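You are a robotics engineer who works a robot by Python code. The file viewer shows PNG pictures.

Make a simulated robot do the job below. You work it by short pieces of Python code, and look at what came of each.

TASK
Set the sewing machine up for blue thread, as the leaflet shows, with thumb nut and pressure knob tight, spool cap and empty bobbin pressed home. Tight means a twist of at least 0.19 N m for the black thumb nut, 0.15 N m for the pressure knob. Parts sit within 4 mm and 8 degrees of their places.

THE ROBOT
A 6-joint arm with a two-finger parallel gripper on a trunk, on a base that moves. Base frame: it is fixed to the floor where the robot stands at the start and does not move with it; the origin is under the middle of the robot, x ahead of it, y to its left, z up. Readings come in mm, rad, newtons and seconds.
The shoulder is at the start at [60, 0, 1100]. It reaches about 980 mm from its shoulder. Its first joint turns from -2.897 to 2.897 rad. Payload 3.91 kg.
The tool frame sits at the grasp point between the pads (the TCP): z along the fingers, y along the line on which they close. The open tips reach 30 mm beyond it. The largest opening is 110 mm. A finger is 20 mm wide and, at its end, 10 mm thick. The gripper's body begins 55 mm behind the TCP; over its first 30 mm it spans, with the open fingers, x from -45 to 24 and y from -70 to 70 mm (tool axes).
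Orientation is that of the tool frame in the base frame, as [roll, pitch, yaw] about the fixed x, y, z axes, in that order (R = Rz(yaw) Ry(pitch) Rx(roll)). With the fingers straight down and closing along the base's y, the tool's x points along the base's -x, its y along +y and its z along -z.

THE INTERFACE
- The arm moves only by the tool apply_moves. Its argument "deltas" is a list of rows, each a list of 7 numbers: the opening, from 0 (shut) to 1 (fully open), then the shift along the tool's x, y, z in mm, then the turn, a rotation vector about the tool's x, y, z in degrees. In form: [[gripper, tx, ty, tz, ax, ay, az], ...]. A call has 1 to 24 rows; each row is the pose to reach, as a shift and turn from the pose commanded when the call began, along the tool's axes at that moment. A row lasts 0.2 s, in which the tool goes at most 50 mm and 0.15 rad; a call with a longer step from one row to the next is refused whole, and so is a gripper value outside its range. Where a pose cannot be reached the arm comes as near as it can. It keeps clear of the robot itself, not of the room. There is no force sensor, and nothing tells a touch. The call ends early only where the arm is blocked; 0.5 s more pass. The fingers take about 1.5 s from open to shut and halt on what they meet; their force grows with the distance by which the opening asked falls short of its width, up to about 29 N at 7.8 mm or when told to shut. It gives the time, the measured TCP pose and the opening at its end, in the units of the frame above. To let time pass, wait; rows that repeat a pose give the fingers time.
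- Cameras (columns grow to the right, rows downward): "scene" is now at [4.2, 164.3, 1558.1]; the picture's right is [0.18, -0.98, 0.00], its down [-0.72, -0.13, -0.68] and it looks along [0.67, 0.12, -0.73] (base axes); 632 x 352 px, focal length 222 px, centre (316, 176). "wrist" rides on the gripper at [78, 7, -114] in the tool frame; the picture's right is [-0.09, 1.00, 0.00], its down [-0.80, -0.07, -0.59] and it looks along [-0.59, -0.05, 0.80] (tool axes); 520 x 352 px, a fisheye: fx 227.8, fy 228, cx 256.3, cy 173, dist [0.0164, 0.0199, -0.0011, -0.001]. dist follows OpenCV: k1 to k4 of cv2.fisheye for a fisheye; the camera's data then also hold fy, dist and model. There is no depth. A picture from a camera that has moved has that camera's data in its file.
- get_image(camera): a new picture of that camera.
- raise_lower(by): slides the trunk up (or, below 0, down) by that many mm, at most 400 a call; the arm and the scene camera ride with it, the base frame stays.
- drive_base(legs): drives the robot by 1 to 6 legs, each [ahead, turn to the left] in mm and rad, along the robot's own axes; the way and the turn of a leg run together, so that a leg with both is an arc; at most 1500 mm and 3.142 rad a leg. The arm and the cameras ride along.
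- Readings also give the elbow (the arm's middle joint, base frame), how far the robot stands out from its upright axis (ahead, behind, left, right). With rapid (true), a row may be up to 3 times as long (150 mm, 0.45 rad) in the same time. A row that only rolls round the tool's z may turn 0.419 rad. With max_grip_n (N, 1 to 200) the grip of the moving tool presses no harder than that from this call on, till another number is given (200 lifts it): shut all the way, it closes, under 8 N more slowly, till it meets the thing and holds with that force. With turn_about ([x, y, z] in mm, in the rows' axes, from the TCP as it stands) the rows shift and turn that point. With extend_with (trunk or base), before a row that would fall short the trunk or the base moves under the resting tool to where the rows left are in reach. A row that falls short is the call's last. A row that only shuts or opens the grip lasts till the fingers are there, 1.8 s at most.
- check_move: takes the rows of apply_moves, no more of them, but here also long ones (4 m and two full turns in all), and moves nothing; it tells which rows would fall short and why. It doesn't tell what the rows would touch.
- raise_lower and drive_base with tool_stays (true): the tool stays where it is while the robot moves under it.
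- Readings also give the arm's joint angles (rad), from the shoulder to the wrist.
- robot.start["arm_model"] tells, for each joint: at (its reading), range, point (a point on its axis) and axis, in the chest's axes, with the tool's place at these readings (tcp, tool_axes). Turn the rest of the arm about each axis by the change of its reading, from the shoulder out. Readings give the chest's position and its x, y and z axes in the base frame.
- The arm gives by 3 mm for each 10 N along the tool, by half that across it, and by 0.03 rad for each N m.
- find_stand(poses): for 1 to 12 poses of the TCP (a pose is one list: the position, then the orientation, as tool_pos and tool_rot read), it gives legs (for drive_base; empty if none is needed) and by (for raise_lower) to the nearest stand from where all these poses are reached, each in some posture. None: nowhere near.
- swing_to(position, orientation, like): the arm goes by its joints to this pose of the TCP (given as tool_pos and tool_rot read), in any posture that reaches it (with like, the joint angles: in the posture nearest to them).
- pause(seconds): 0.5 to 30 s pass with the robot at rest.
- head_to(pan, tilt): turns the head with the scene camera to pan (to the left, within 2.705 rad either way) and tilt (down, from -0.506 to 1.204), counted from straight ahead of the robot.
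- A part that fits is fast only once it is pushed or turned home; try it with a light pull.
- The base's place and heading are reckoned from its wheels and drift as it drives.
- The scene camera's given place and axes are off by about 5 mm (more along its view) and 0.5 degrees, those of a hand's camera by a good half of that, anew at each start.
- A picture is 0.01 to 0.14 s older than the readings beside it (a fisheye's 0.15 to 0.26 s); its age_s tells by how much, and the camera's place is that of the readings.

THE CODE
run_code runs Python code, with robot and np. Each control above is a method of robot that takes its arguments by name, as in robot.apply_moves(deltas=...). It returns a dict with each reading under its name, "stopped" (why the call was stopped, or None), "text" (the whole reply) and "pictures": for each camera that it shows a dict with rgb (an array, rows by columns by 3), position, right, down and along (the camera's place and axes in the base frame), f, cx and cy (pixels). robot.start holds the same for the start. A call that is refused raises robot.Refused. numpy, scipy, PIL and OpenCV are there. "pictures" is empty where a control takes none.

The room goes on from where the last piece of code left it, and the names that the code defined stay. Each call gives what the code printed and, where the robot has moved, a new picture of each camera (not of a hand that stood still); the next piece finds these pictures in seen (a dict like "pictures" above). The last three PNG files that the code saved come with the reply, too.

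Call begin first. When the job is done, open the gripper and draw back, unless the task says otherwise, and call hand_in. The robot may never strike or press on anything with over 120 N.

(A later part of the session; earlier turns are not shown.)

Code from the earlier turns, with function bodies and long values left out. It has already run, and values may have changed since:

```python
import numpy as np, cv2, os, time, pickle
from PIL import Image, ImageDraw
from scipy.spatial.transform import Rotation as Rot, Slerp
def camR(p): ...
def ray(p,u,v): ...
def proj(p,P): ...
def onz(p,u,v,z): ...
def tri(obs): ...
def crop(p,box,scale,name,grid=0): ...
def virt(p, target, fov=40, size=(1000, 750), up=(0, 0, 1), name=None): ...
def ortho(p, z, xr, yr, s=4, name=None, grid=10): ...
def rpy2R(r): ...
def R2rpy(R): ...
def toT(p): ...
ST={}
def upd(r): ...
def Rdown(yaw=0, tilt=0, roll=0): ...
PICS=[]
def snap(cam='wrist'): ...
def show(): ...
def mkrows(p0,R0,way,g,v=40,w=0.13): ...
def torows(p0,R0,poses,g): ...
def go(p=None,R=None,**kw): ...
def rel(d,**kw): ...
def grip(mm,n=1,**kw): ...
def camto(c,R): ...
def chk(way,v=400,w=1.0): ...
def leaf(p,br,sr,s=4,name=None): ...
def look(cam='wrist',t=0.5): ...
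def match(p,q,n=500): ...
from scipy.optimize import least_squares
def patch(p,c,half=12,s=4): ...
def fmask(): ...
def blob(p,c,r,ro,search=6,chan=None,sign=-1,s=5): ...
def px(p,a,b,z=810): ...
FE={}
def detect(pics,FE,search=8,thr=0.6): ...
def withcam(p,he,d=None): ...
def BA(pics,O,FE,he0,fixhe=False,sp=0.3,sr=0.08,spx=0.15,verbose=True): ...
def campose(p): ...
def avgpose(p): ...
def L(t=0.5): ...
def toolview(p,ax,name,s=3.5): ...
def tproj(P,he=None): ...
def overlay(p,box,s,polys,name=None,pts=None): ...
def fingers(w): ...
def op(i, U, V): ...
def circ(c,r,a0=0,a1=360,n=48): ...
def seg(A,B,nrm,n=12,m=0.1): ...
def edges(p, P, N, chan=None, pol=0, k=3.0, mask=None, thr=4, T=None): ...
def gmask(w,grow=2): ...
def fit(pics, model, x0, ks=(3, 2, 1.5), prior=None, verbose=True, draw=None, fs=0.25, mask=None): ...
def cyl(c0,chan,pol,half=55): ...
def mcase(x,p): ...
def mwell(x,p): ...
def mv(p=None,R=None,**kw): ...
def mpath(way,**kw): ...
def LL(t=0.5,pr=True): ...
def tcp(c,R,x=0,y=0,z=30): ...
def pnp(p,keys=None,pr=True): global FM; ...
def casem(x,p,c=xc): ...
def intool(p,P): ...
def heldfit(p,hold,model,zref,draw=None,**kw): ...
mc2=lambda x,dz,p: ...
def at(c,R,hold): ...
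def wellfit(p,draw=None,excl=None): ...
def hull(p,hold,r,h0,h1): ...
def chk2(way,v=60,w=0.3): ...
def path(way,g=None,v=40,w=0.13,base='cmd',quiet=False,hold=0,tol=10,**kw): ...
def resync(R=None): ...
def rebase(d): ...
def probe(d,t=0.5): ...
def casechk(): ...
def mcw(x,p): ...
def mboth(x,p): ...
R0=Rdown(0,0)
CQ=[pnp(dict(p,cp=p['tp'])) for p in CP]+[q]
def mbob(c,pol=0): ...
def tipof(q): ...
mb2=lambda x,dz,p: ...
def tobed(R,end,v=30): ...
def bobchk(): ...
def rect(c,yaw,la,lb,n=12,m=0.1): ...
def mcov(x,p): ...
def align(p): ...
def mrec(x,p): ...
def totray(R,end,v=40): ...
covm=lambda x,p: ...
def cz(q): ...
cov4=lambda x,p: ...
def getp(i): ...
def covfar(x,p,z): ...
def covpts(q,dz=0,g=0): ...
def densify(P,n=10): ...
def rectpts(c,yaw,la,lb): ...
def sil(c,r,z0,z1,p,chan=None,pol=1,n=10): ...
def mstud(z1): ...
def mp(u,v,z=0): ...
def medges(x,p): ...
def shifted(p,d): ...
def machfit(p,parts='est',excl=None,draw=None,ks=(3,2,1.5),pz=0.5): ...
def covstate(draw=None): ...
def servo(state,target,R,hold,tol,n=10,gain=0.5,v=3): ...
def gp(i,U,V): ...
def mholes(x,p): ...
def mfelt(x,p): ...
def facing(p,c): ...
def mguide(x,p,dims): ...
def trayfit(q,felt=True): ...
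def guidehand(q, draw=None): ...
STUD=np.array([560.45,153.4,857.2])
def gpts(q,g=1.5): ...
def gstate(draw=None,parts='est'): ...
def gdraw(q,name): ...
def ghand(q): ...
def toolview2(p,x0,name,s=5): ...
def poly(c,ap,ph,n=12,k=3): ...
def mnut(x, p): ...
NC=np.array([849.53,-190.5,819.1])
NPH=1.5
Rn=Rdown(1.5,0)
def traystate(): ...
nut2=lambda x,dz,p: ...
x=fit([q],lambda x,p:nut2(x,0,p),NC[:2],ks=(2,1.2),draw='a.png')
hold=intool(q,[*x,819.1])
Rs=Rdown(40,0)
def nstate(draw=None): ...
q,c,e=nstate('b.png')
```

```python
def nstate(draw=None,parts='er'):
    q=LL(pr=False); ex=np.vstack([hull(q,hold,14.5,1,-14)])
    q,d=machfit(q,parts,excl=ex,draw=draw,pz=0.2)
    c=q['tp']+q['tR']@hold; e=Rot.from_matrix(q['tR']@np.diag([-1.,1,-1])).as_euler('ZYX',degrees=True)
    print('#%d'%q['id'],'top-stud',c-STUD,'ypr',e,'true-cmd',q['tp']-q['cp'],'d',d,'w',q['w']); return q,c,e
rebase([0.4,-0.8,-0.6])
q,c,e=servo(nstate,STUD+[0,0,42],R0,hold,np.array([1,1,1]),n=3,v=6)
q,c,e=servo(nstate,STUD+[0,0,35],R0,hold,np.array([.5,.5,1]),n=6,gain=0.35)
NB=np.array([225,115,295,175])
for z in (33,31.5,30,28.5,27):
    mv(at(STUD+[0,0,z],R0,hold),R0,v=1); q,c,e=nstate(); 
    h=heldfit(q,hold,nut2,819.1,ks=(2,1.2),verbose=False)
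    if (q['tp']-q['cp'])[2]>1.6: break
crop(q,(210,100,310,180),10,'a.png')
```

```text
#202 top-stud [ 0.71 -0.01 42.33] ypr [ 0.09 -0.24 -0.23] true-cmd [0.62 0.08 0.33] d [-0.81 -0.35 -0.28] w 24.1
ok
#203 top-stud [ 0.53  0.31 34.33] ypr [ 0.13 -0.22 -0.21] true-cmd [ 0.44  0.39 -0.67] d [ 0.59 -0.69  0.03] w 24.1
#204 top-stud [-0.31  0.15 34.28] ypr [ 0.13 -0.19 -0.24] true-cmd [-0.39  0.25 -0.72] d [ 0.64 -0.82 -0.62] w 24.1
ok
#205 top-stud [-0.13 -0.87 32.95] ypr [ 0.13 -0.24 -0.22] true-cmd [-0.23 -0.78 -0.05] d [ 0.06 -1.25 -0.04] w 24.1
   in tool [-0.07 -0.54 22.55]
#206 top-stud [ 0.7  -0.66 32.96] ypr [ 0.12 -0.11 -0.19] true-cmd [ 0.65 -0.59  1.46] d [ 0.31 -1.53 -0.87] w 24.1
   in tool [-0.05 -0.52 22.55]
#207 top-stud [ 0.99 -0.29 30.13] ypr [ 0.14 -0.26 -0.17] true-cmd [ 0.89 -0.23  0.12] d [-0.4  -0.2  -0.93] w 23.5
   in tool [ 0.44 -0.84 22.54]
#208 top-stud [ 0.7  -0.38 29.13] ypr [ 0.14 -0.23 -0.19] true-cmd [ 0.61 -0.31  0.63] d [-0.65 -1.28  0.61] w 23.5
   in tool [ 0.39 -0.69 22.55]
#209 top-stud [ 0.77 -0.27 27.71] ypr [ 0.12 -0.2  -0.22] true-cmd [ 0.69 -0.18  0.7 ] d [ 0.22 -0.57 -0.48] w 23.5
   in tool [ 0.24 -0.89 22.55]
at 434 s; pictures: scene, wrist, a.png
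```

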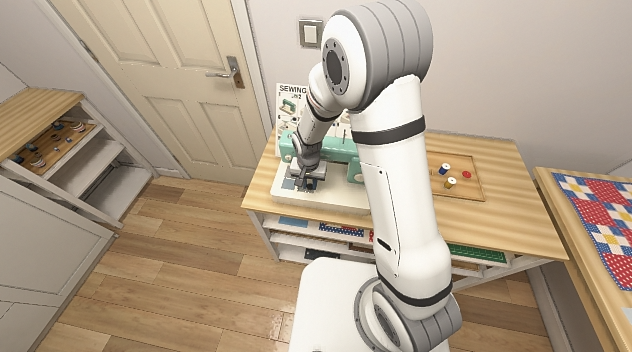

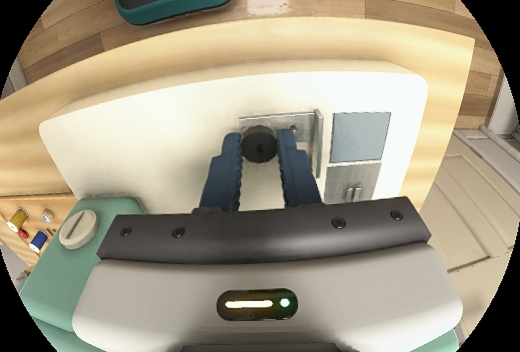

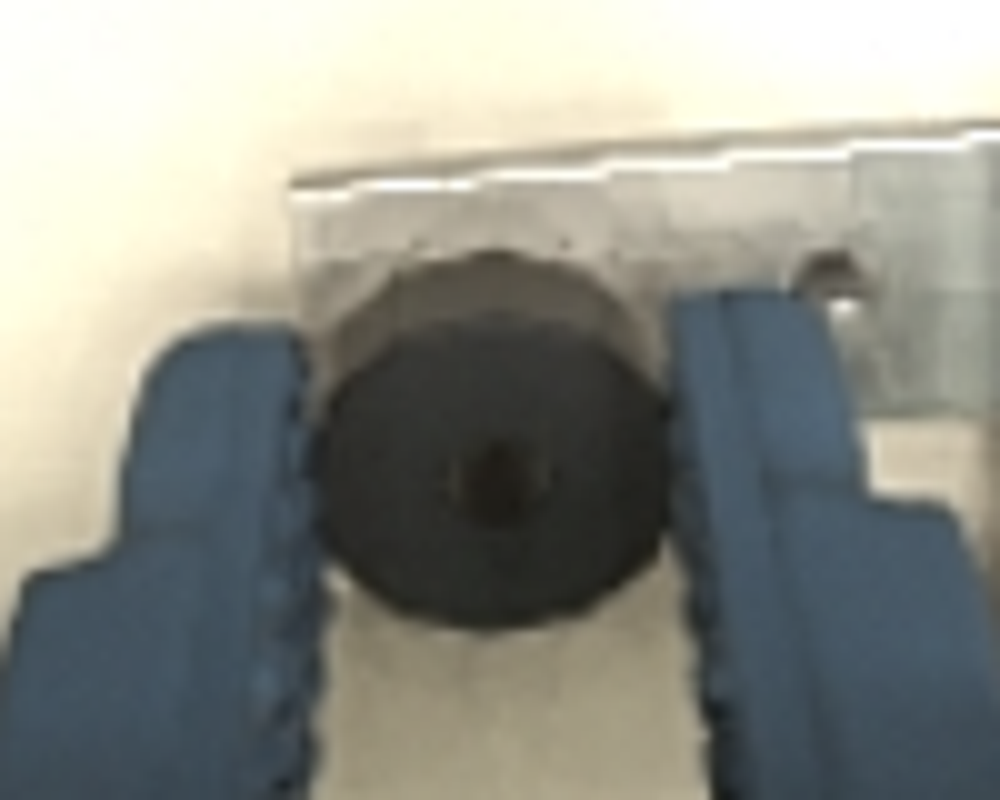

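```python
def mosaic(ids,box,s,name,nc=3,gamma=0.6):
    Is=[]
    for i in ids:
        im=(255*(PICS[i]['rgb']/255.)**gamma).astype(np.uint8); I=crop(im,box,s,None); ImageDraw.Draw(I).text((4,4),str(i),fill=(255,0,0)); Is.append(np.array(I))
    while len(Is)%nc: Is.append(Is[0]*0)
    Image.fromarray(np.vstack([np.hstack(Is[i:i+nc]) for i in range(0,len(Is),nc)])).save(name)
mosaic([199,204,206,207,208,209],(232,118,287,170),9,'a.png')
```

```text
at 434 s; pictures: a.png
```

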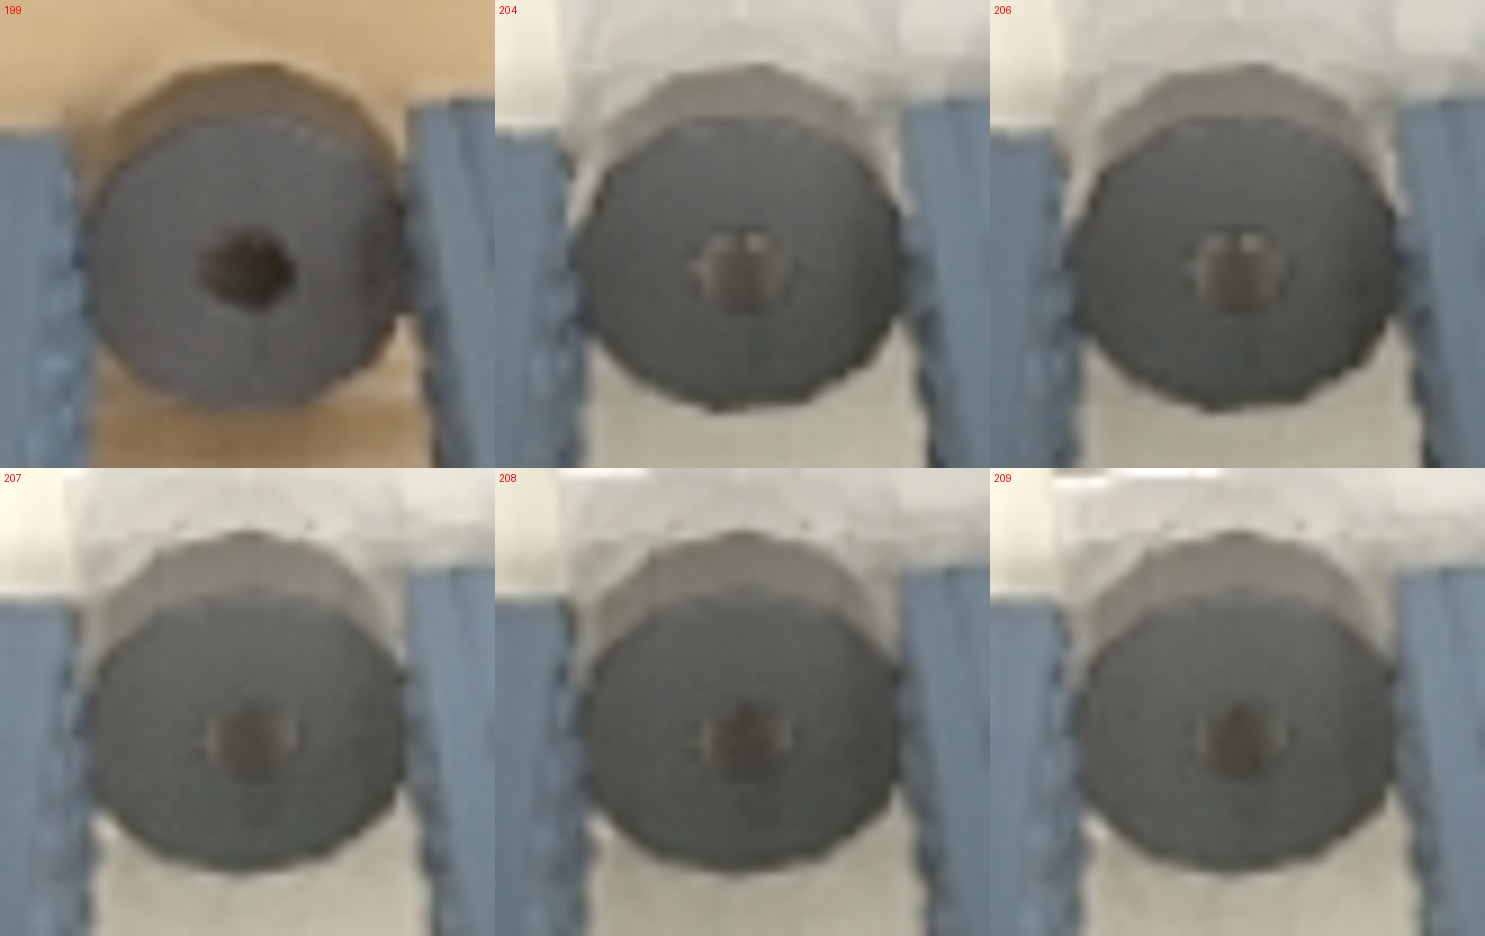

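```python
rebase([0.3,-0.2,0])
for z in (25.5,24,22.5,21,19.5,18):
    mv(at(STUD+[0,0,z],R0,hold),R0,v=1); q,c,e=nstate(); 
    h=heldfit(q,hold,nut2,819.1,ks=(2,1.2),verbose=False)
    if (q['tp']-q['cp'])[2]>1.8 or abs(h[0]-hold[0])>1: break
crop(q,(210,100,310,180),10,'a.png')
```

```text
#210 top-stud [ 0.47 -0.24 25.97] ypr [ 0.14 -0.23 -0.19] true-cmd [ 0.38 -0.16  0.47] d [-1.06 -0.54 -0.35] w 23.5
   in tool [ 0.28 -0.85 22.55]
#211 top-stud [ 0.01 -0.1  24.37] ypr [ 0.15 -0.29 -0.14] true-cmd [-0.1  -0.04  0.37] d [ 0.62  0.74 -0.85] w 23.5
   in tool [ 0.28 -0.88 22.55]
#212 top-stud [-0.4  -0.27 23.09] ypr [ 0.22 -0.3  -0.13] true-cmd [-0.52 -0.22  0.59] d [ 0.3  -0.45 -0.04] w 23.6
   in tool [ 0.15 -0.14 22.54]
#213 top-stud [-0.35 -0.24 23.01] ypr [ 0.22 -0.28 -0.14] true-cmd [-0.46 -0.19  2.01] d [ 0.34 -0.45 -0.09] w 23.6
   in tool [ 0.15 -0.31 22.54]
at 438 s; pictures: scene, wrist, a.png
```

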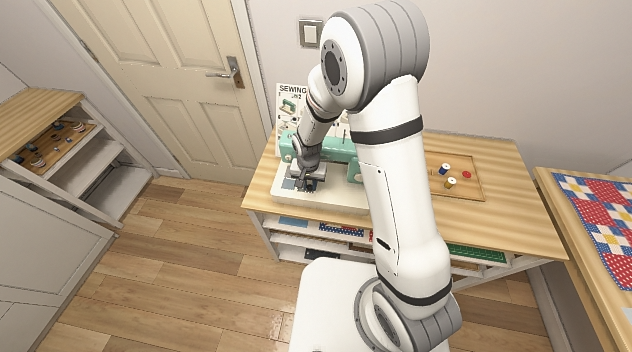

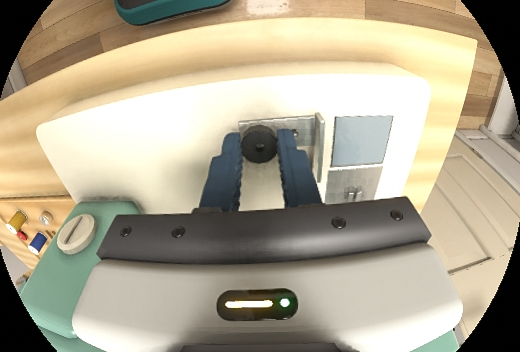

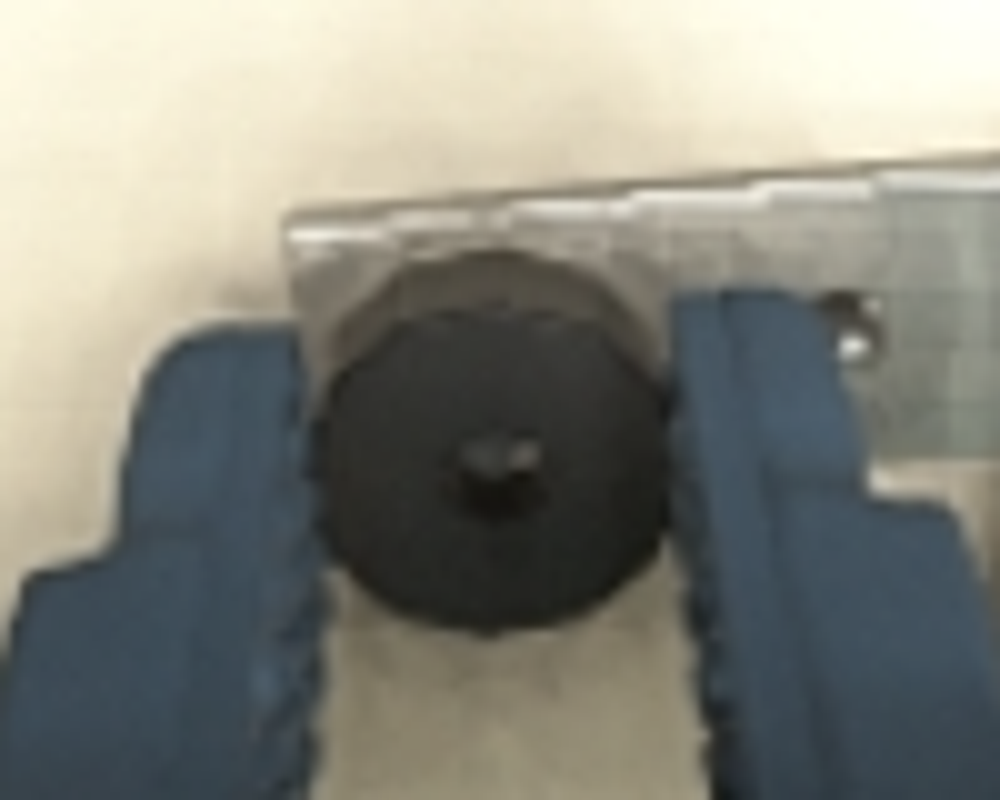

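```python
def yawof(R): return Rot.from_matrix(R@np.diag([-1.,1,-1])).as_euler('ZYX',degrees=True)[0]
def rd(tag='',pic=True):
    q=LL(0.5,pr=False); c=q['tp']+q['tR']@hold; cc=q['cp']+q['cR']@hold
    lag=yawof(q['tR'])-yawof(q['cR'])
    print('#%d'%q['id'],tag,'yaw cmd %.1f lag %.2f'%(yawof(q['cR']),lag),'top-axis',c-AX,'meas-cmd',c-cc,'w',q['w'],'q7',ST['q'][6]); return q,c,lag
AX=STUD.copy()
def turnto(y,z,w=0.09): R=Rdown(y,0); mv(at(AX+[0,0,z],R,hold),R,w=w,v=2)
hold=np.array([0.1,-0.25,22.54])
for y in (-15,-30,-45):
    turnto(y,21.3); q,c,lag=rd()
mosaic([213,q['id']-2,q['id']-1,q['id']],(232,118,287,170),7,'a.png',4)
s=snap('scene'); crop(s,(260,120,360,220),8,'b.png')
```

```text
#214  yaw cmd -15.0 lag -0.21 top-axis [-0.85  0.44 22.86] meas-cmd [-0.85  0.44  1.56] w 23.6 q7 0.92
#215  yaw cmd -30.0 lag -0.01 top-axis [-0.48  0.48 23.31] meas-cmd [-0.48  0.48  2.01] w 23.6 q7 1.182
#216  yaw cmd -45.0 lag -0.05 top-axis [-0.49  0.15 23.55] meas-cmd [-0.49  0.15  2.25] w 23.6 q7 1.435
at 443 s; pictures: scene, wrist, a.png, b.png
```

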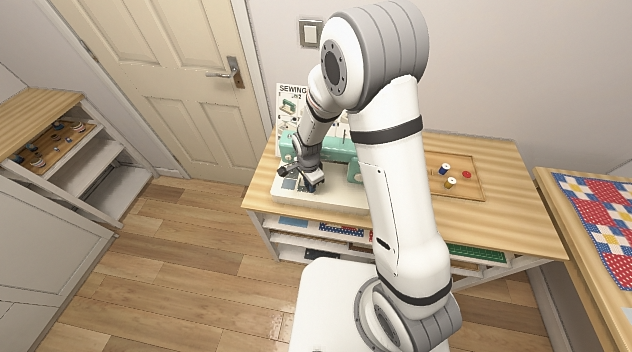

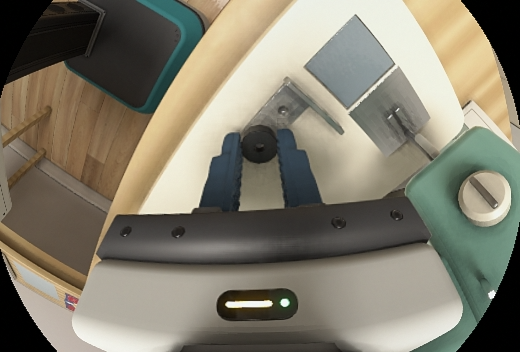

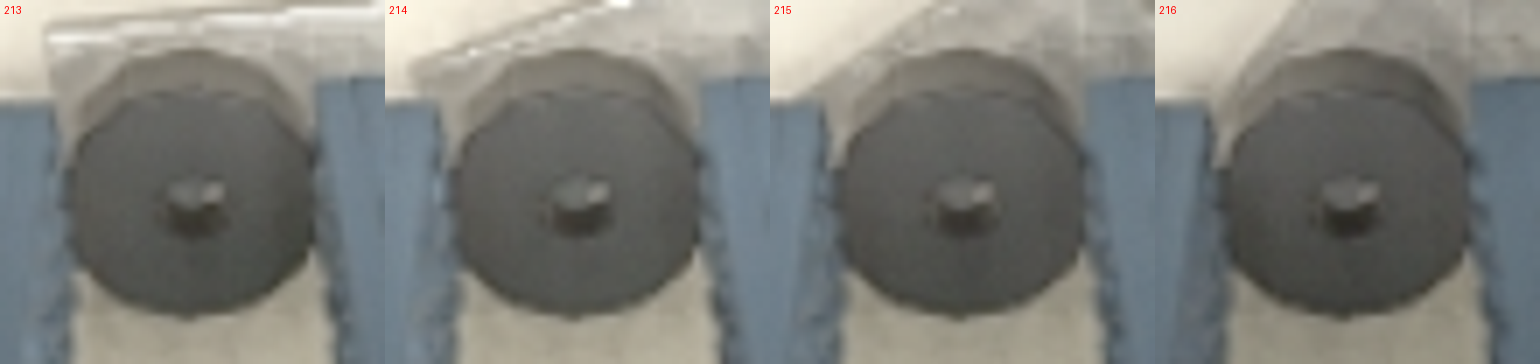

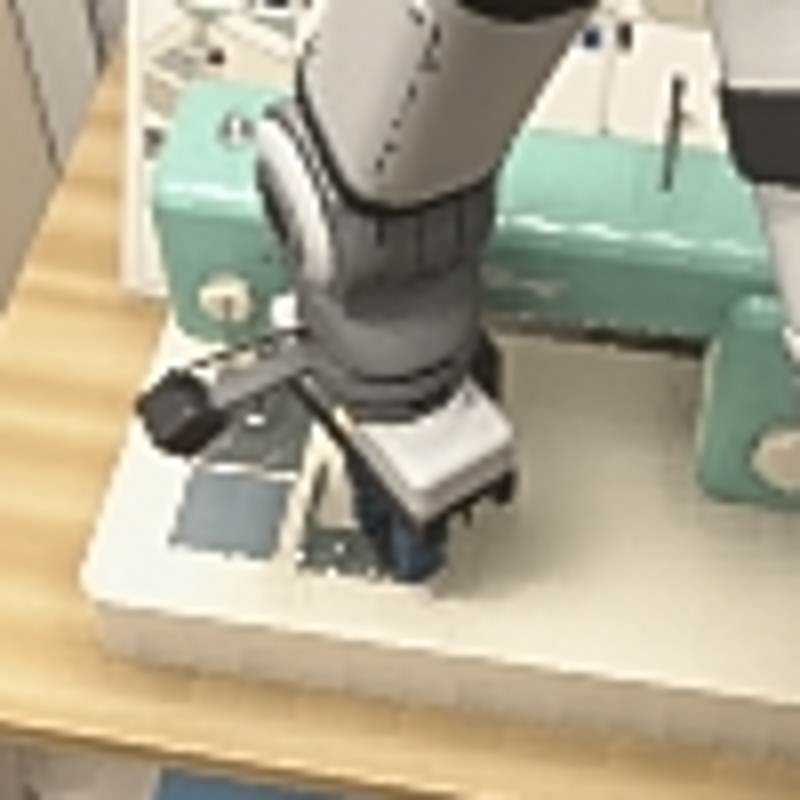

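```python
HIST=[]
def stroke(ztop,press=1.5,F=14,y0=45,y1=-45,steps=(15,-15,-45),op=33):
    ycur=yawof(ST['cR'])
    turnto(ycur,ztop); grip(op)
    turnto(y0,ztop,w=0.14); q,c,lag=rd('open ')
    grip(0,max_grip_n=F); q,c,lag=rd('shut '); ids=[q['id']]; zs=[]
    for y in steps:
        turnto(y,ztop-press); q,c,lag=rd(); ids.append(q['id']); zs.append((c-AX)[2]); HIST.append((y,lag,q['w'],(c-AX)[2]))
    return ids,zs
ids=[]
i,zs=stroke(23.0); ids+=i
i,zs=stroke(np.mean(zs)-0.2); ids+=i
mosaic(ids,(232,118,287,170),7,'a.png',4)
```

```text
grip 33 -> 33.4 None
#218 open  yaw cmd 45.0 lag -0.34 top-axis [ 0.62 -0.69 22.9 ] meas-cmd [ 0.62 -0.69 -0.1 ] w 33.4 q7 -0.14
grip 0 -> 23.5 None
#219 shut  yaw cmd 45.0 lag -0.15 top-axis [-0.74 -0.23 22.71] meas-cmd [-0.74 -0.23 -0.29] w 23.5 q7 -0.145
#220  yaw cmd 15.0 lag -0.15 top-axis [-0.95 -0.51 22.64] meas-cmd [-0.95 -0.51  1.14] w 23.5 q7 0.374
#221  yaw cmd -15.0 lag -0.15 top-axis [-0.78  0.5  21.85] meas-cmd [-0.78  0.5   0.35] w 23.5 q7 0.897
#222  yaw cmd -45.0 lag 0.13 top-axis [-1.33  1.64 22.31] meas-cmd [-1.33  1.64  0.81] w 23.5 q7 1.408
grip 33 -> 32.6 None
#223 open  yaw cmd 45.0 lag -0.01 top-axis [-0.13 -0.39 22.09] meas-cmd [-0.13 -0.39  0.02] w 32.6 q7 -0.148
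grip 0 -> 23.7 None
#224 shut  yaw cmd 45.0 lag -0.01 top-axis [-0.36  0.19 21.39] meas-cmd [-0.36  0.19 -0.67] w 23.5 q7 -0.152
#225  yaw cmd 15.0 lag 0.23 top-axis [-0.3   0.49 20.73] meas-cmd [-0.3   0.49  0.17] w 23.5 q7 0.367
#226  yaw cmd -15.0 lag -0.06 top-axis [-0.73  0.47 20.71] meas-cmd [-0.73  0.47  0.15] w 23.5 q7 0.899
#227  yaw cmd -45.0 lag -0.04 top-axis [-1.11  0.06 21.05] meas-cmd [-1.11  0.06  0.48] w 23.5 q7 1.422
at 467 s; pictures: scene, wrist, a.png
```

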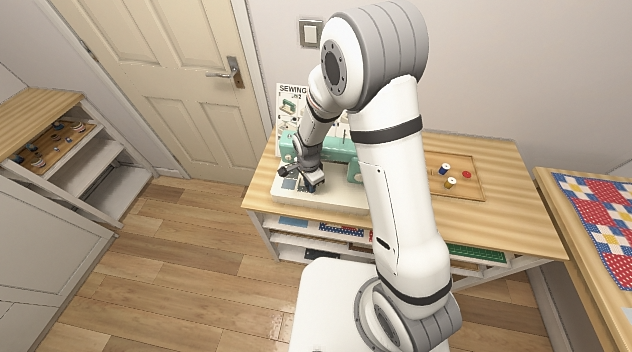

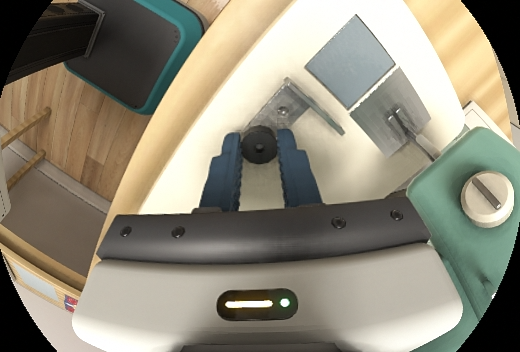

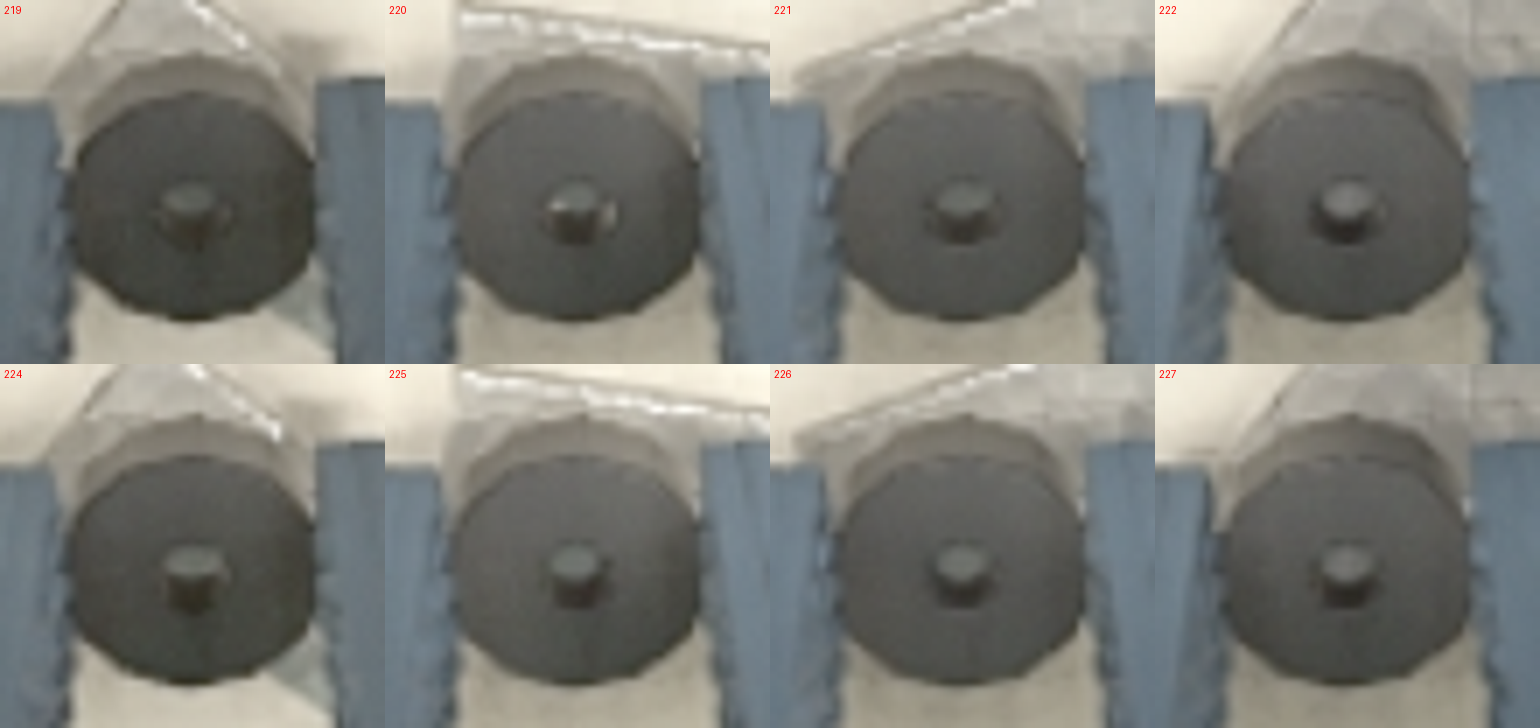

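```python
def nutmeas(draw=None):
    global NC,NPH
    q=LL(pr=False); ex=np.vstack([circ(STUD+[0,0,z],15)[0] for z in(5,26)]); q,d=machfit(q,'er',excl=ex,pz=0.2)
    NC=STUD.copy(); z0=(q['tp']+q['tR']@hold)[2]+0.5
    def m(x,p):
        f=facing(p,STUD); c=[STUD[0]+0*x[1],STUD[1]+x[1]]
        return [(*circ([*c,x[0]],12.7,f+120,f+240,30),None,1),(*circ([*c,x[0]-9.7],12.7,f-50,f+50,24),None,1)]
    x=fit([q],m,[z0,0],ks=(2.5,1.5),draw=draw,verbose=False); print('   nut top above bed %.2f'%(x[0]-857.2),'db %.2f'%x[1],'hand',(q['tp']+q['tR']@hold-STUD)); return x[0]-857.2,q
def stroke(zprev,press=1.2,F=14,y0=45,steps=(15,-15,-45),op=33,draw=None):
    ycur=yawof(ST['cR'])
    turnto(ycur,zprev); grip(op)
    turnto(0,zprev+0.5,w=0.14); zt,q=nutmeas(draw); NZ.append(zt)
    zg=zt+0.6
    turnto(y0,zg,w=0.14)
    grip(0,max_grip_n=F); q,c,lag=rd('shut '); ids=[q['id']]
    for k,y in enumerate(steps):
        turnto(y,zg-press*(k+1)/len(steps)-0.3); q,c,lag=rd(); ids.append(q['id']); HIST.append((y,lag,q['w'],(c-AX)[2]))
    return ids,zg-press
NZ=[]; ids=[]; z=21
for k in range(2):
    i,z=stroke(z,draw='b.png'); ids+=i
mosaic(ids,(232,118,287,170),7,'a.png',4)
```

```text
grip 33 -> 32.6 None
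   nut top above bed 21.61 db -0.37 hand [-0.44  0.04 22.11]
grip 0 -> 23.5 None
#229 shut  yaw cmd 45.0 lag 0.13 top-axis [-0.73  0.94 21.51] meas-cmd [-0.73  0.94 -0.7 ] w 23.4 q7 -0.154
#230  yaw cmd 15.0 lag -0.08 top-axis [-0.73 -0.11 21.67] meas-cmd [-0.73 -0.11  0.16] w 23.4 q7 0.379
#231  yaw cmd -15.0 lag -0.13 top-axis [-0.24 -0.26 21.98] meas-cmd [-0.24 -0.26  0.87] w 23.4 q7 0.899
#232  yaw cmd -45.0 lag -0.18 top-axis [-0.95 -0.2  21.88] meas-cmd [-0.95 -0.2   1.18] w 23.4 q7 1.428
grip 33 -> 32.3 None
   nut top above bed 21.43 db -0.17 hand [ 1.29 -0.25 20.95]
grip 0 -> 23.8 None
#234 shut  yaw cmd 45.0 lag -0.05 top-axis [ 0.34 -0.07 20.99] meas-cmd [ 0.34 -0.07 -1.04] w 23.4 q7 -0.15
#235  yaw cmd 15.0 lag -0.18 top-axis [ 0.06 -0.49 21.51] meas-cmd [ 0.06 -0.49  0.18] w 23.4 q7 0.375
#236  yaw cmd -15.0 lag -0.32 top-axis [-0.13  0.18 21.42] meas-cmd [-0.13  0.18  0.49] w 23.4 q7 0.901
#237  yaw cmd -45.0 lag -0.35 top-axis [ 0.5   0.72 20.52] meas-cmd [ 0.5   0.72 -0.01] w 23.5 q7 1.422
at 492 s; pictures: scene, wrist, b.png, a.png
```

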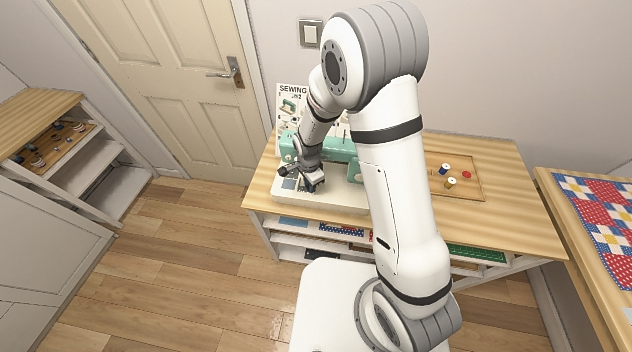

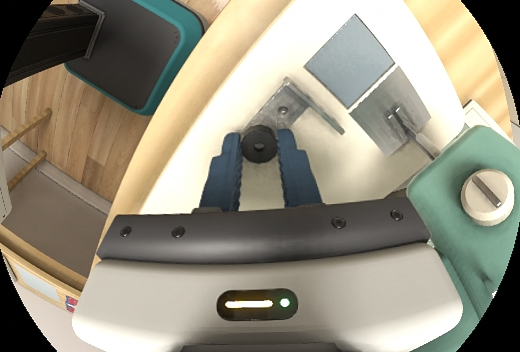

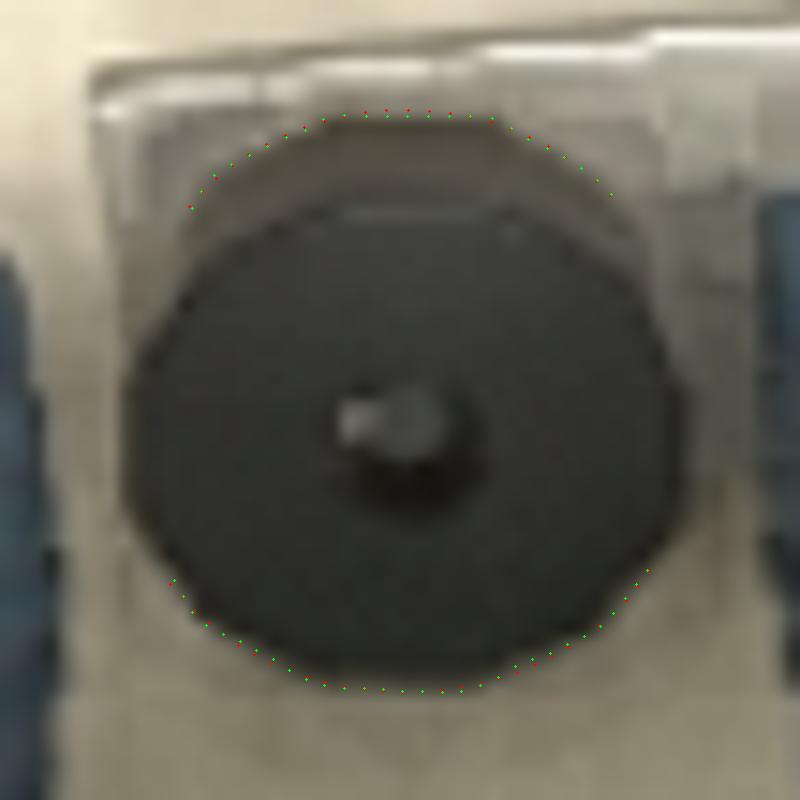

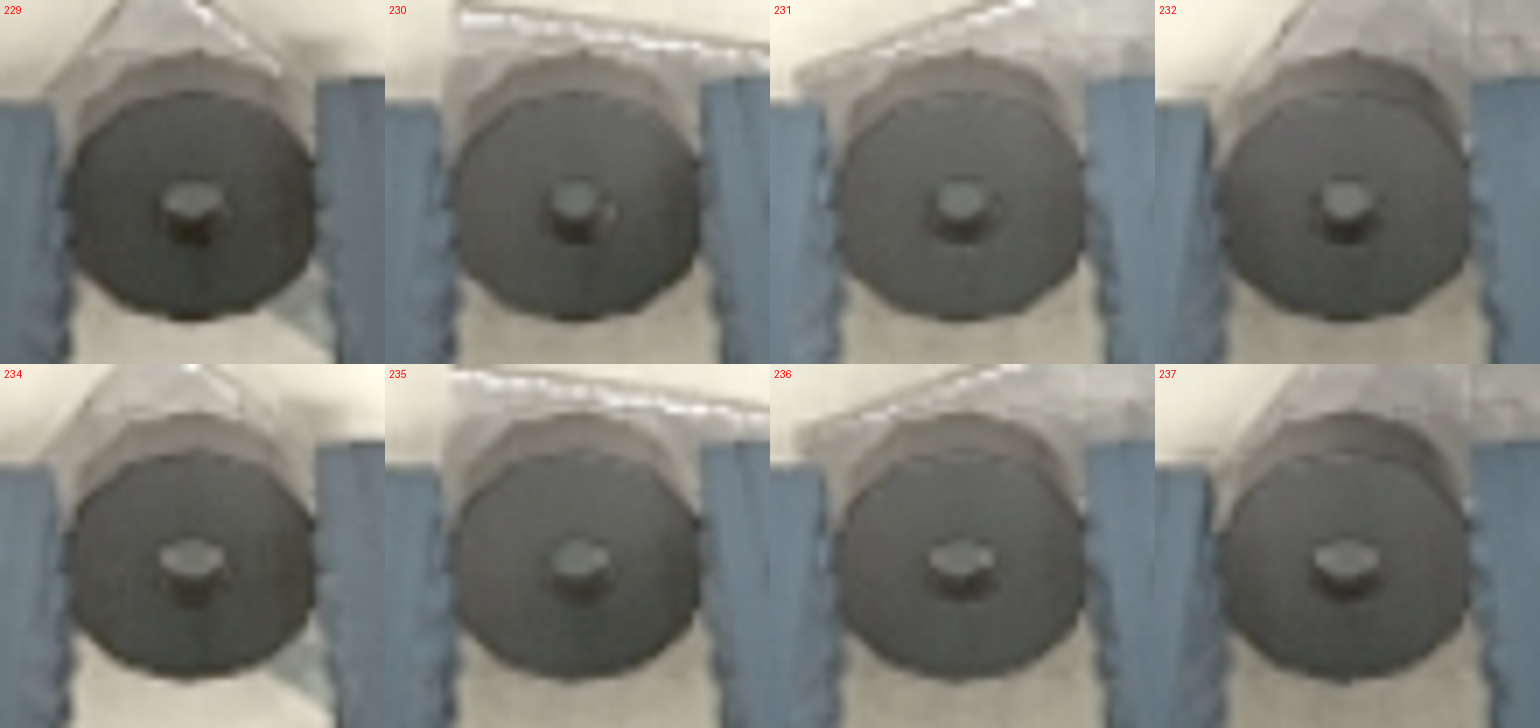

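```python
def phase(q,top,r=12.75,h=9.7,n=12,chan=None):
    # angle of a vertex in world frame, mod 360/n, from the silhouette
    f=facing(q,top); A=[];rows=[]
    for k,(z,a0,a1) in enumerate(((top[2],f+115,f+245),(top[2]-h,f-55,f+55))):
        P,N=circ([top[0],top[1],z],r,a0,a1,80); i,uv,nn=edges(q,P,N,chan,1,2.5,mask=gmask(q['w'],1))
        if len(i)<20: continue
        X=np.array([onz(q,u,v,z) for u,v in uv])-top; th=np.arctan2(X[:,1],X[:,0]); rr=np.hypot(X[:,0],X[:,1])
        for t,r_ in zip(th,rr):
            row=np.zeros(8); row[3*k:3*k+3]=[1,np.cos(t),np.sin(t)]; row[6:]=[np.cos(n*t),np.sin(n*t)]; A.append(row); rows.append(r_)
    s=least_squares(lambda x:np.array(A)@x-np.array(rows),np.array([r,0,0,r,0,0,0,0.]),loss='soft_l1',f_scale=0.1).x
    return np.degrees(np.arctan2(s[7],s[6]))/n,np.hypot(s[6],s[7])
def wrap(a,p=30): return (a+p/2)%p-p/2
def relphase(q):
    ph,amp=phase(q,q['tp']+q['tR']@hold); return wrap(ph-yawof(q['tR'])),amp
print([np.round(relphase(getp(i)),2).tolist() for i in range(229,238) if i!=233])
def stroke(zprev,press=0.9,F=14,y0=45,steps=(22.5,0,-22.5,-45),op=33,draw=None):
    ycur=yawof(ST['cR'])
    turnto(ycur,zprev); grip(op)
    turnto(0,zprev+0.5,w=0.14); zt,q=nutmeas(draw); NZ.append(zt)
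    zg=zt+0.8
    turnto(y0,zg,w=0.14)
    grip(0,max_grip_n=F); q=LL(pr=False); ids=[q['id']]; p0,a0=relphase(q); w0=q['w']; out=[]; slip=False
    for k,y in enumerate(steps):
        turnto(y,zg-press*(k+1)/len(steps)-0.3); q=LL(pr=False); ids.append(q['id'])
        lag=yawof(q['tR'])-yawof(q['cR']); ph,a=relphase(q); out.append('y%.0f lag %.2f slip %.1f dw %.1f dz %.1f'%(y,lag,wrap(ph-p0),q['w']-w0,(q['tp']-q['cp'])[2]))
        if abs(wrap(ph-p0))>4 or q['w']-w0>0.3 or lag>0.6: slip=True; break
    print('   ',' | '.join(out)); return ids,zg-press,slip
for k in range(5):
    ids,z,slip=stroke(z)
    if slip: break
mosaic(ids,(232,118,287,170),6,'a.png',5)
```

```text
[[-5.44, 0.15], [-6.84, 0.21], [-7.24, 0.2], [-6.83, 0.2], [-7.05, 0.16], [-6.46, 0.14], [-7.17, 0.16], [-7.02, 0.17]]
grip 33 -> 32.4 None
   nut top above bed 21.09 db -0.31 hand [-0.49 -1.2  21.22]
grip 0 -> 23.4 None
    y22 lag -0.11 slip 0.3 dw 0.0 dz -0.0 | y0 lag 0.12 slip -1.1 dw 0.0 dz 0.2 | y-22 lag -0.10 slip -0.0 dw 0.0 dz 0.4 | y-45 lag -0.34 slip -0.4 dw 0.0 dz 0.7
grip 33 -> 32.8 None
   nut top above bed 20.95 db -0.18 hand [ 0.26 -0.62 21.84]
grip 0 -> 23.5 None
    y22 lag 0.07 slip -1.3 dw 0.0 dz 0.4 | y0 lag -0.01 slip -2.6 dw 0.0 dz 0.5 | y-22 lag -0.12 slip -0.9 dw 0.0 dz 0.9 | y-45 lag -0.19 slip -1.1 dw 0.2 dz 0.4
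grip 33 -> 32.4 None
   nut top above bed 20.58 db -0.16 hand [ 0.42 -0.43 22.  ]
grip 0 -> 23.6 None
    y22 lag -0.07 slip -2.1 dw 0.0 dz 1.0 | y0 lag -0.20 slip -3.9 dw 0.0 dz 1.5 | y-22 lag -0.11 slip -1.2 dw 0.4 dz 0.9
at 532 s; pictures: scene, wrist, a.png
```

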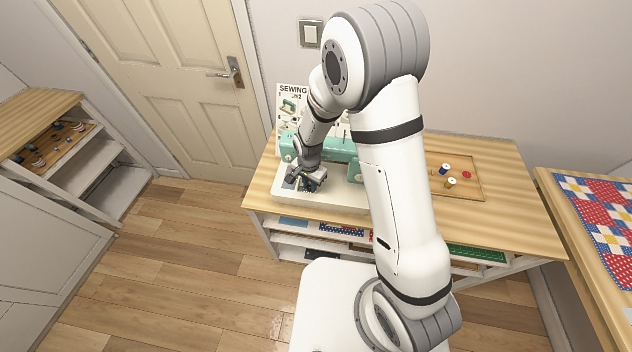

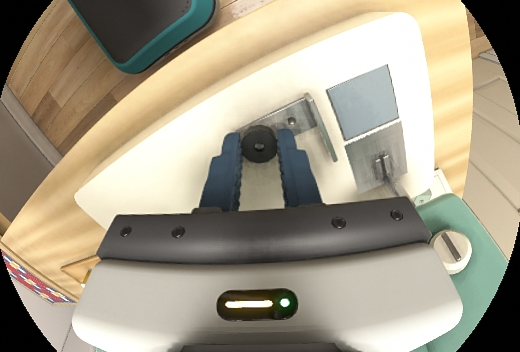

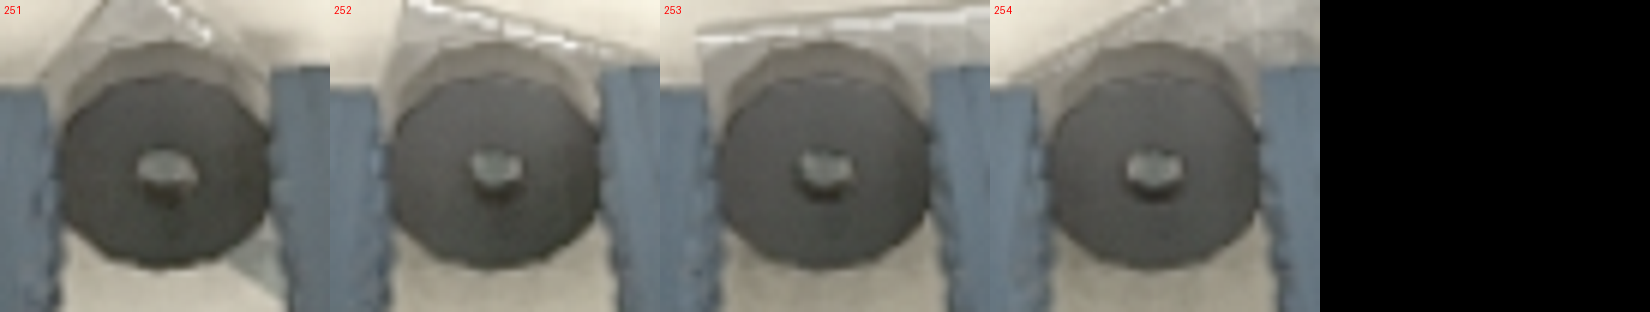

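```python
turnto(-45,z)
def stroke(zprev,press=0.5,F=14,y0=45,steps=(22.5,0,-22.5,-45),op=33,draw=None):
    ycur=yawof(ST['cR'])
    turnto(ycur,zprev); grip(op)
    turnto(0,zprev+0.5,w=0.14); zt,q=nutmeas(draw); NZ.append(zt)
    zg=zt+0.8
    turnto(y0,zg,w=0.14)
    grip(0,max_grip_n=F); q=LL(pr=False); ids=[q['id']]; p0,a0=relphase(q); w0=q['w']; out=[]; slip=False
    for k,y in enumerate(steps):
        turnto(y,zg-press*(k+1)/len(steps)-0.3); q=LL(pr=False); ids.append(q['id'])
        lag=yawof(q['tR'])-yawof(q['cR']); ph,a=relphase(q); out.append('y%.0f lag %.2f slip %.1f dw %.1f dz %.1f'%(y,lag,wrap(ph-p0),q['w']-w0,(q['tp']-q['cp'])[2]))
        if abs(wrap(ph-p0))>5.5 or q['w']-w0>0.7 or lag>0.5: slip=True; break
    print('   ',' | '.join(out)); return ids,zg-press,slip
for k in range(7):
    ids,z,slip=stroke(z)
    if slip: break
mosaic(ids,(232,118,287,170),6,'a.png',5)
```

```text
grip 33 -> 32.5 None
   nut top above bed 20.10 db -0.29 hand [-0.42 -0.24 21.2 ]
grip 0 -> 23.6 None
    y22 lag -0.10 slip 0.2 dw 0.0 dz 0.3 | y0 lag -0.18 slip 0.8 dw 0.0 dz -0.1 | y-22 lag -0.36 slip 0.9 dw 0.0 dz -0.2 | y-45 lag 0.22 slip 1.4 dw 0.1 dz 0.4
grip 33 -> 32.4 None
   nut top above bed 20.19 db -0.17 hand [ 1.06 -0.73 20.41]
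grip 0 -> 23.7 None
    y22 lag -0.02 slip -1.8 dw 0.0 dz 0.7 | y0 lag 0.19 slip -3.5 dw 0.0 dz 1.3 | y-22 lag -0.04 slip -1.2 dw -0.1 dz 0.7 | y-45 lag -0.12 slip -1.4 dw -0.1 dz 1.6
grip 33 -> 32.7 None
   nut top above bed 19.62 db -0.24 hand [ 0.9  -2.07 22.37]
grip 0 -> 23.3 None
    y22 lag -0.11 slip 0.4 dw 0.0 dz 1.2 | y0 lag -0.03 slip -1.1 dw 0.0 dz 1.7 | y-22 lag -0.18 slip 0.1 dw 0.0 dz 1.8 | y-45 lag -0.16 slip -0.1 dw 0.0 dz 1.5
grip 33 -> 32.7 None
   nut top above bed 19.59 db -0.24 hand [ 0.9  -0.94 21.18]
grip 0 -> 23.4 None
    y22 lag -0.31 slip -0.5 dw 0.0 dz 1.1 | y0 lag -0.15 slip -2.0 dw -0.2 dz 0.9 | y-22 lag -0.26 slip -0.4 dw 0.2 dz 0.4 | y-45 lag -0.26 slip -1.2 dw 0.5 dz 1.9
grip 33 -> 32.5 None
   nut top above bed 18.94 db -0.16 hand [ 1.04 -1.41 20.87]
grip 0 -> 23.5 None
    y22 lag -0.18 slip -0.3 dw 0.0 dz 1.4 | y0 lag -0.20 slip -0.2 dw 0.0 dz 1.4 | y-22 lag -0.30 slip -1.0 dw 0.0 dz 1.4 | y-45 lag -0.13 slip -0.3 dw 0.0 dz 1.7
grip 33 -> 32.7 None
   nut top above bed 18.87 db -0.31 hand [ 0.96 -1.67 20.26]
grip 0 -> 23.7 None
    y22 lag -0.24 slip -0.6 dw 0.1 dz 1.6 | y0 lag -0.27 slip -1.3 dw 0.0 dz 1.9 | y-22 lag -0.12 slip -0.5 dw 0.0 dz 1.5 | y-45 lag 0.16 slip -0.8 dw 0.3 dz 1.4
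grip 33 -> 32.5 None
   nut top above bed 18.62 db -0.22 hand [-0.26 -2.91 20.65]
grip 0 -> 23.5 None
    y22 lag -0.14 slip -2.2 dw 0.3 dz 1.3 | y0 lag -0.26 slip -3.5 dw 0.0 dz 1.9 | y-22 lag 0.05 slip -2.3 dw 0.2 dz 1.2 | y-45 lag -0.24 slip -2.3 dw 0.1 dz 1.7
at 628 s; pictures: scene, wrist, a.png
```

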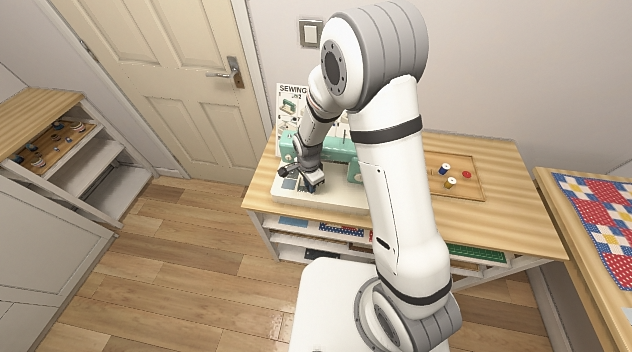

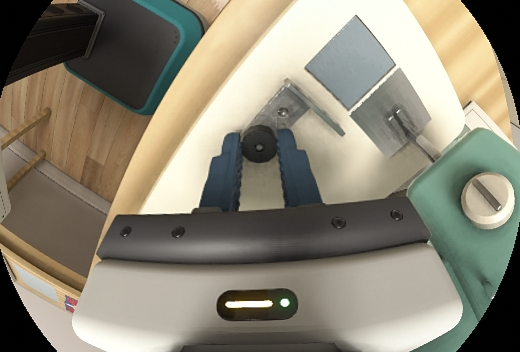

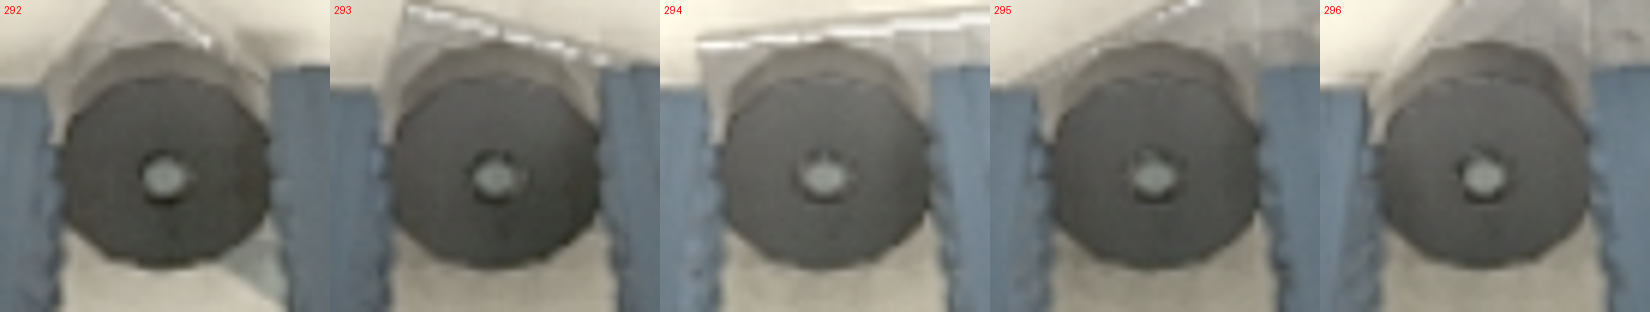

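```python
def stroke(zprev,press=0.5,F=14,y0=45,steps=(22.5,0,-22.5,-45),op=33,draw=None):
    ycur=yawof(ST['cR'])
    grip(op)
    turnto(0,zprev+0.5,w=0.14); zt,q=nutmeas(draw); NZ.append(zt)
    rebase(0.65*(q['tp']+q['tR']@hold-(ST['cp']+ST['cR']@hold)))
    zg=zt+0.9
    turnto(y0,zg,w=0.14)
    grip(0,max_grip_n=F); q=LL(pr=False); ids=[q['id']]; p0,a0=relphase(q); w0=q['w']; out=[]; slip=False
    for k,y in enumerate(steps):
        turnto(y,zg-press*(k+1)/len(steps)-0.2); q=LL(pr=False); ids.append(q['id'])
        lag=yawof(q['tR'])-yawof(q['cR']); ph,a=relphase(q); out.append('y%.0f lag %.2f slip %.1f dw %.1f dz %.1f'%(y,lag,wrap(ph-p0),q['w']-w0,(q['tp']-q['cp'])[2]))
        if abs(wrap(ph-p0))>5.5 or q['w']-w0>0.7 or lag>0.5: slip=True; break
    print('   ',' | '.join(out)); return ids,zg-press,slip
for k in range(7):
    ids,z,slip=stroke(z)
    if slip: break
mosaic(ids,(232,118,287,170),6,'a.png',5)
```

```text
grip 33 -> 32.3 None
   nut top above bed 18.51 db -0.30 hand [ 1.65 -2.16 20.01]
grip 0 -> 23.4 None
    y22 lag -0.12 slip 0.5 dw 0.0 dz 1.0 | y0 lag 0.10 slip -0.2 dw 0.2 dz 1.3 | y-22 lag 0.18 slip -1.7 dw 0.2 dz 1.6 | y-45 lag -0.06 slip -0.3 dw 0.2 dz 1.7
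grip 33 -> 32.6 None
   nut top above bed 18.17 db -0.30 hand [ 0.23 -0.97 19.84]
grip 0 -> 23.7 None
    y22 lag 0.07 slip 1.3 dw 0.0 dz 0.0 | y0 lag 0.15 slip 1.2 dw 0.3 dz 1.2 | y-22 lag -0.13 slip -0.3 dw 0.2 dz 0.8 | y-45 lag -0.00 slip 1.7 dw 0.2 dz 0.1
grip 33 -> 32.6 None
   nut top above bed 17.87 db -0.19 hand [ 0.22 -0.47 19.71]
grip 0 -> 23.5 None
    y22 lag 0.09 slip 0.7 dw 0.0 dz 0.2 | y0 lag -0.03 slip -9.6 dw 1.6 dz 0.6
at 667 s; pictures: scene, wrist, a.png
```

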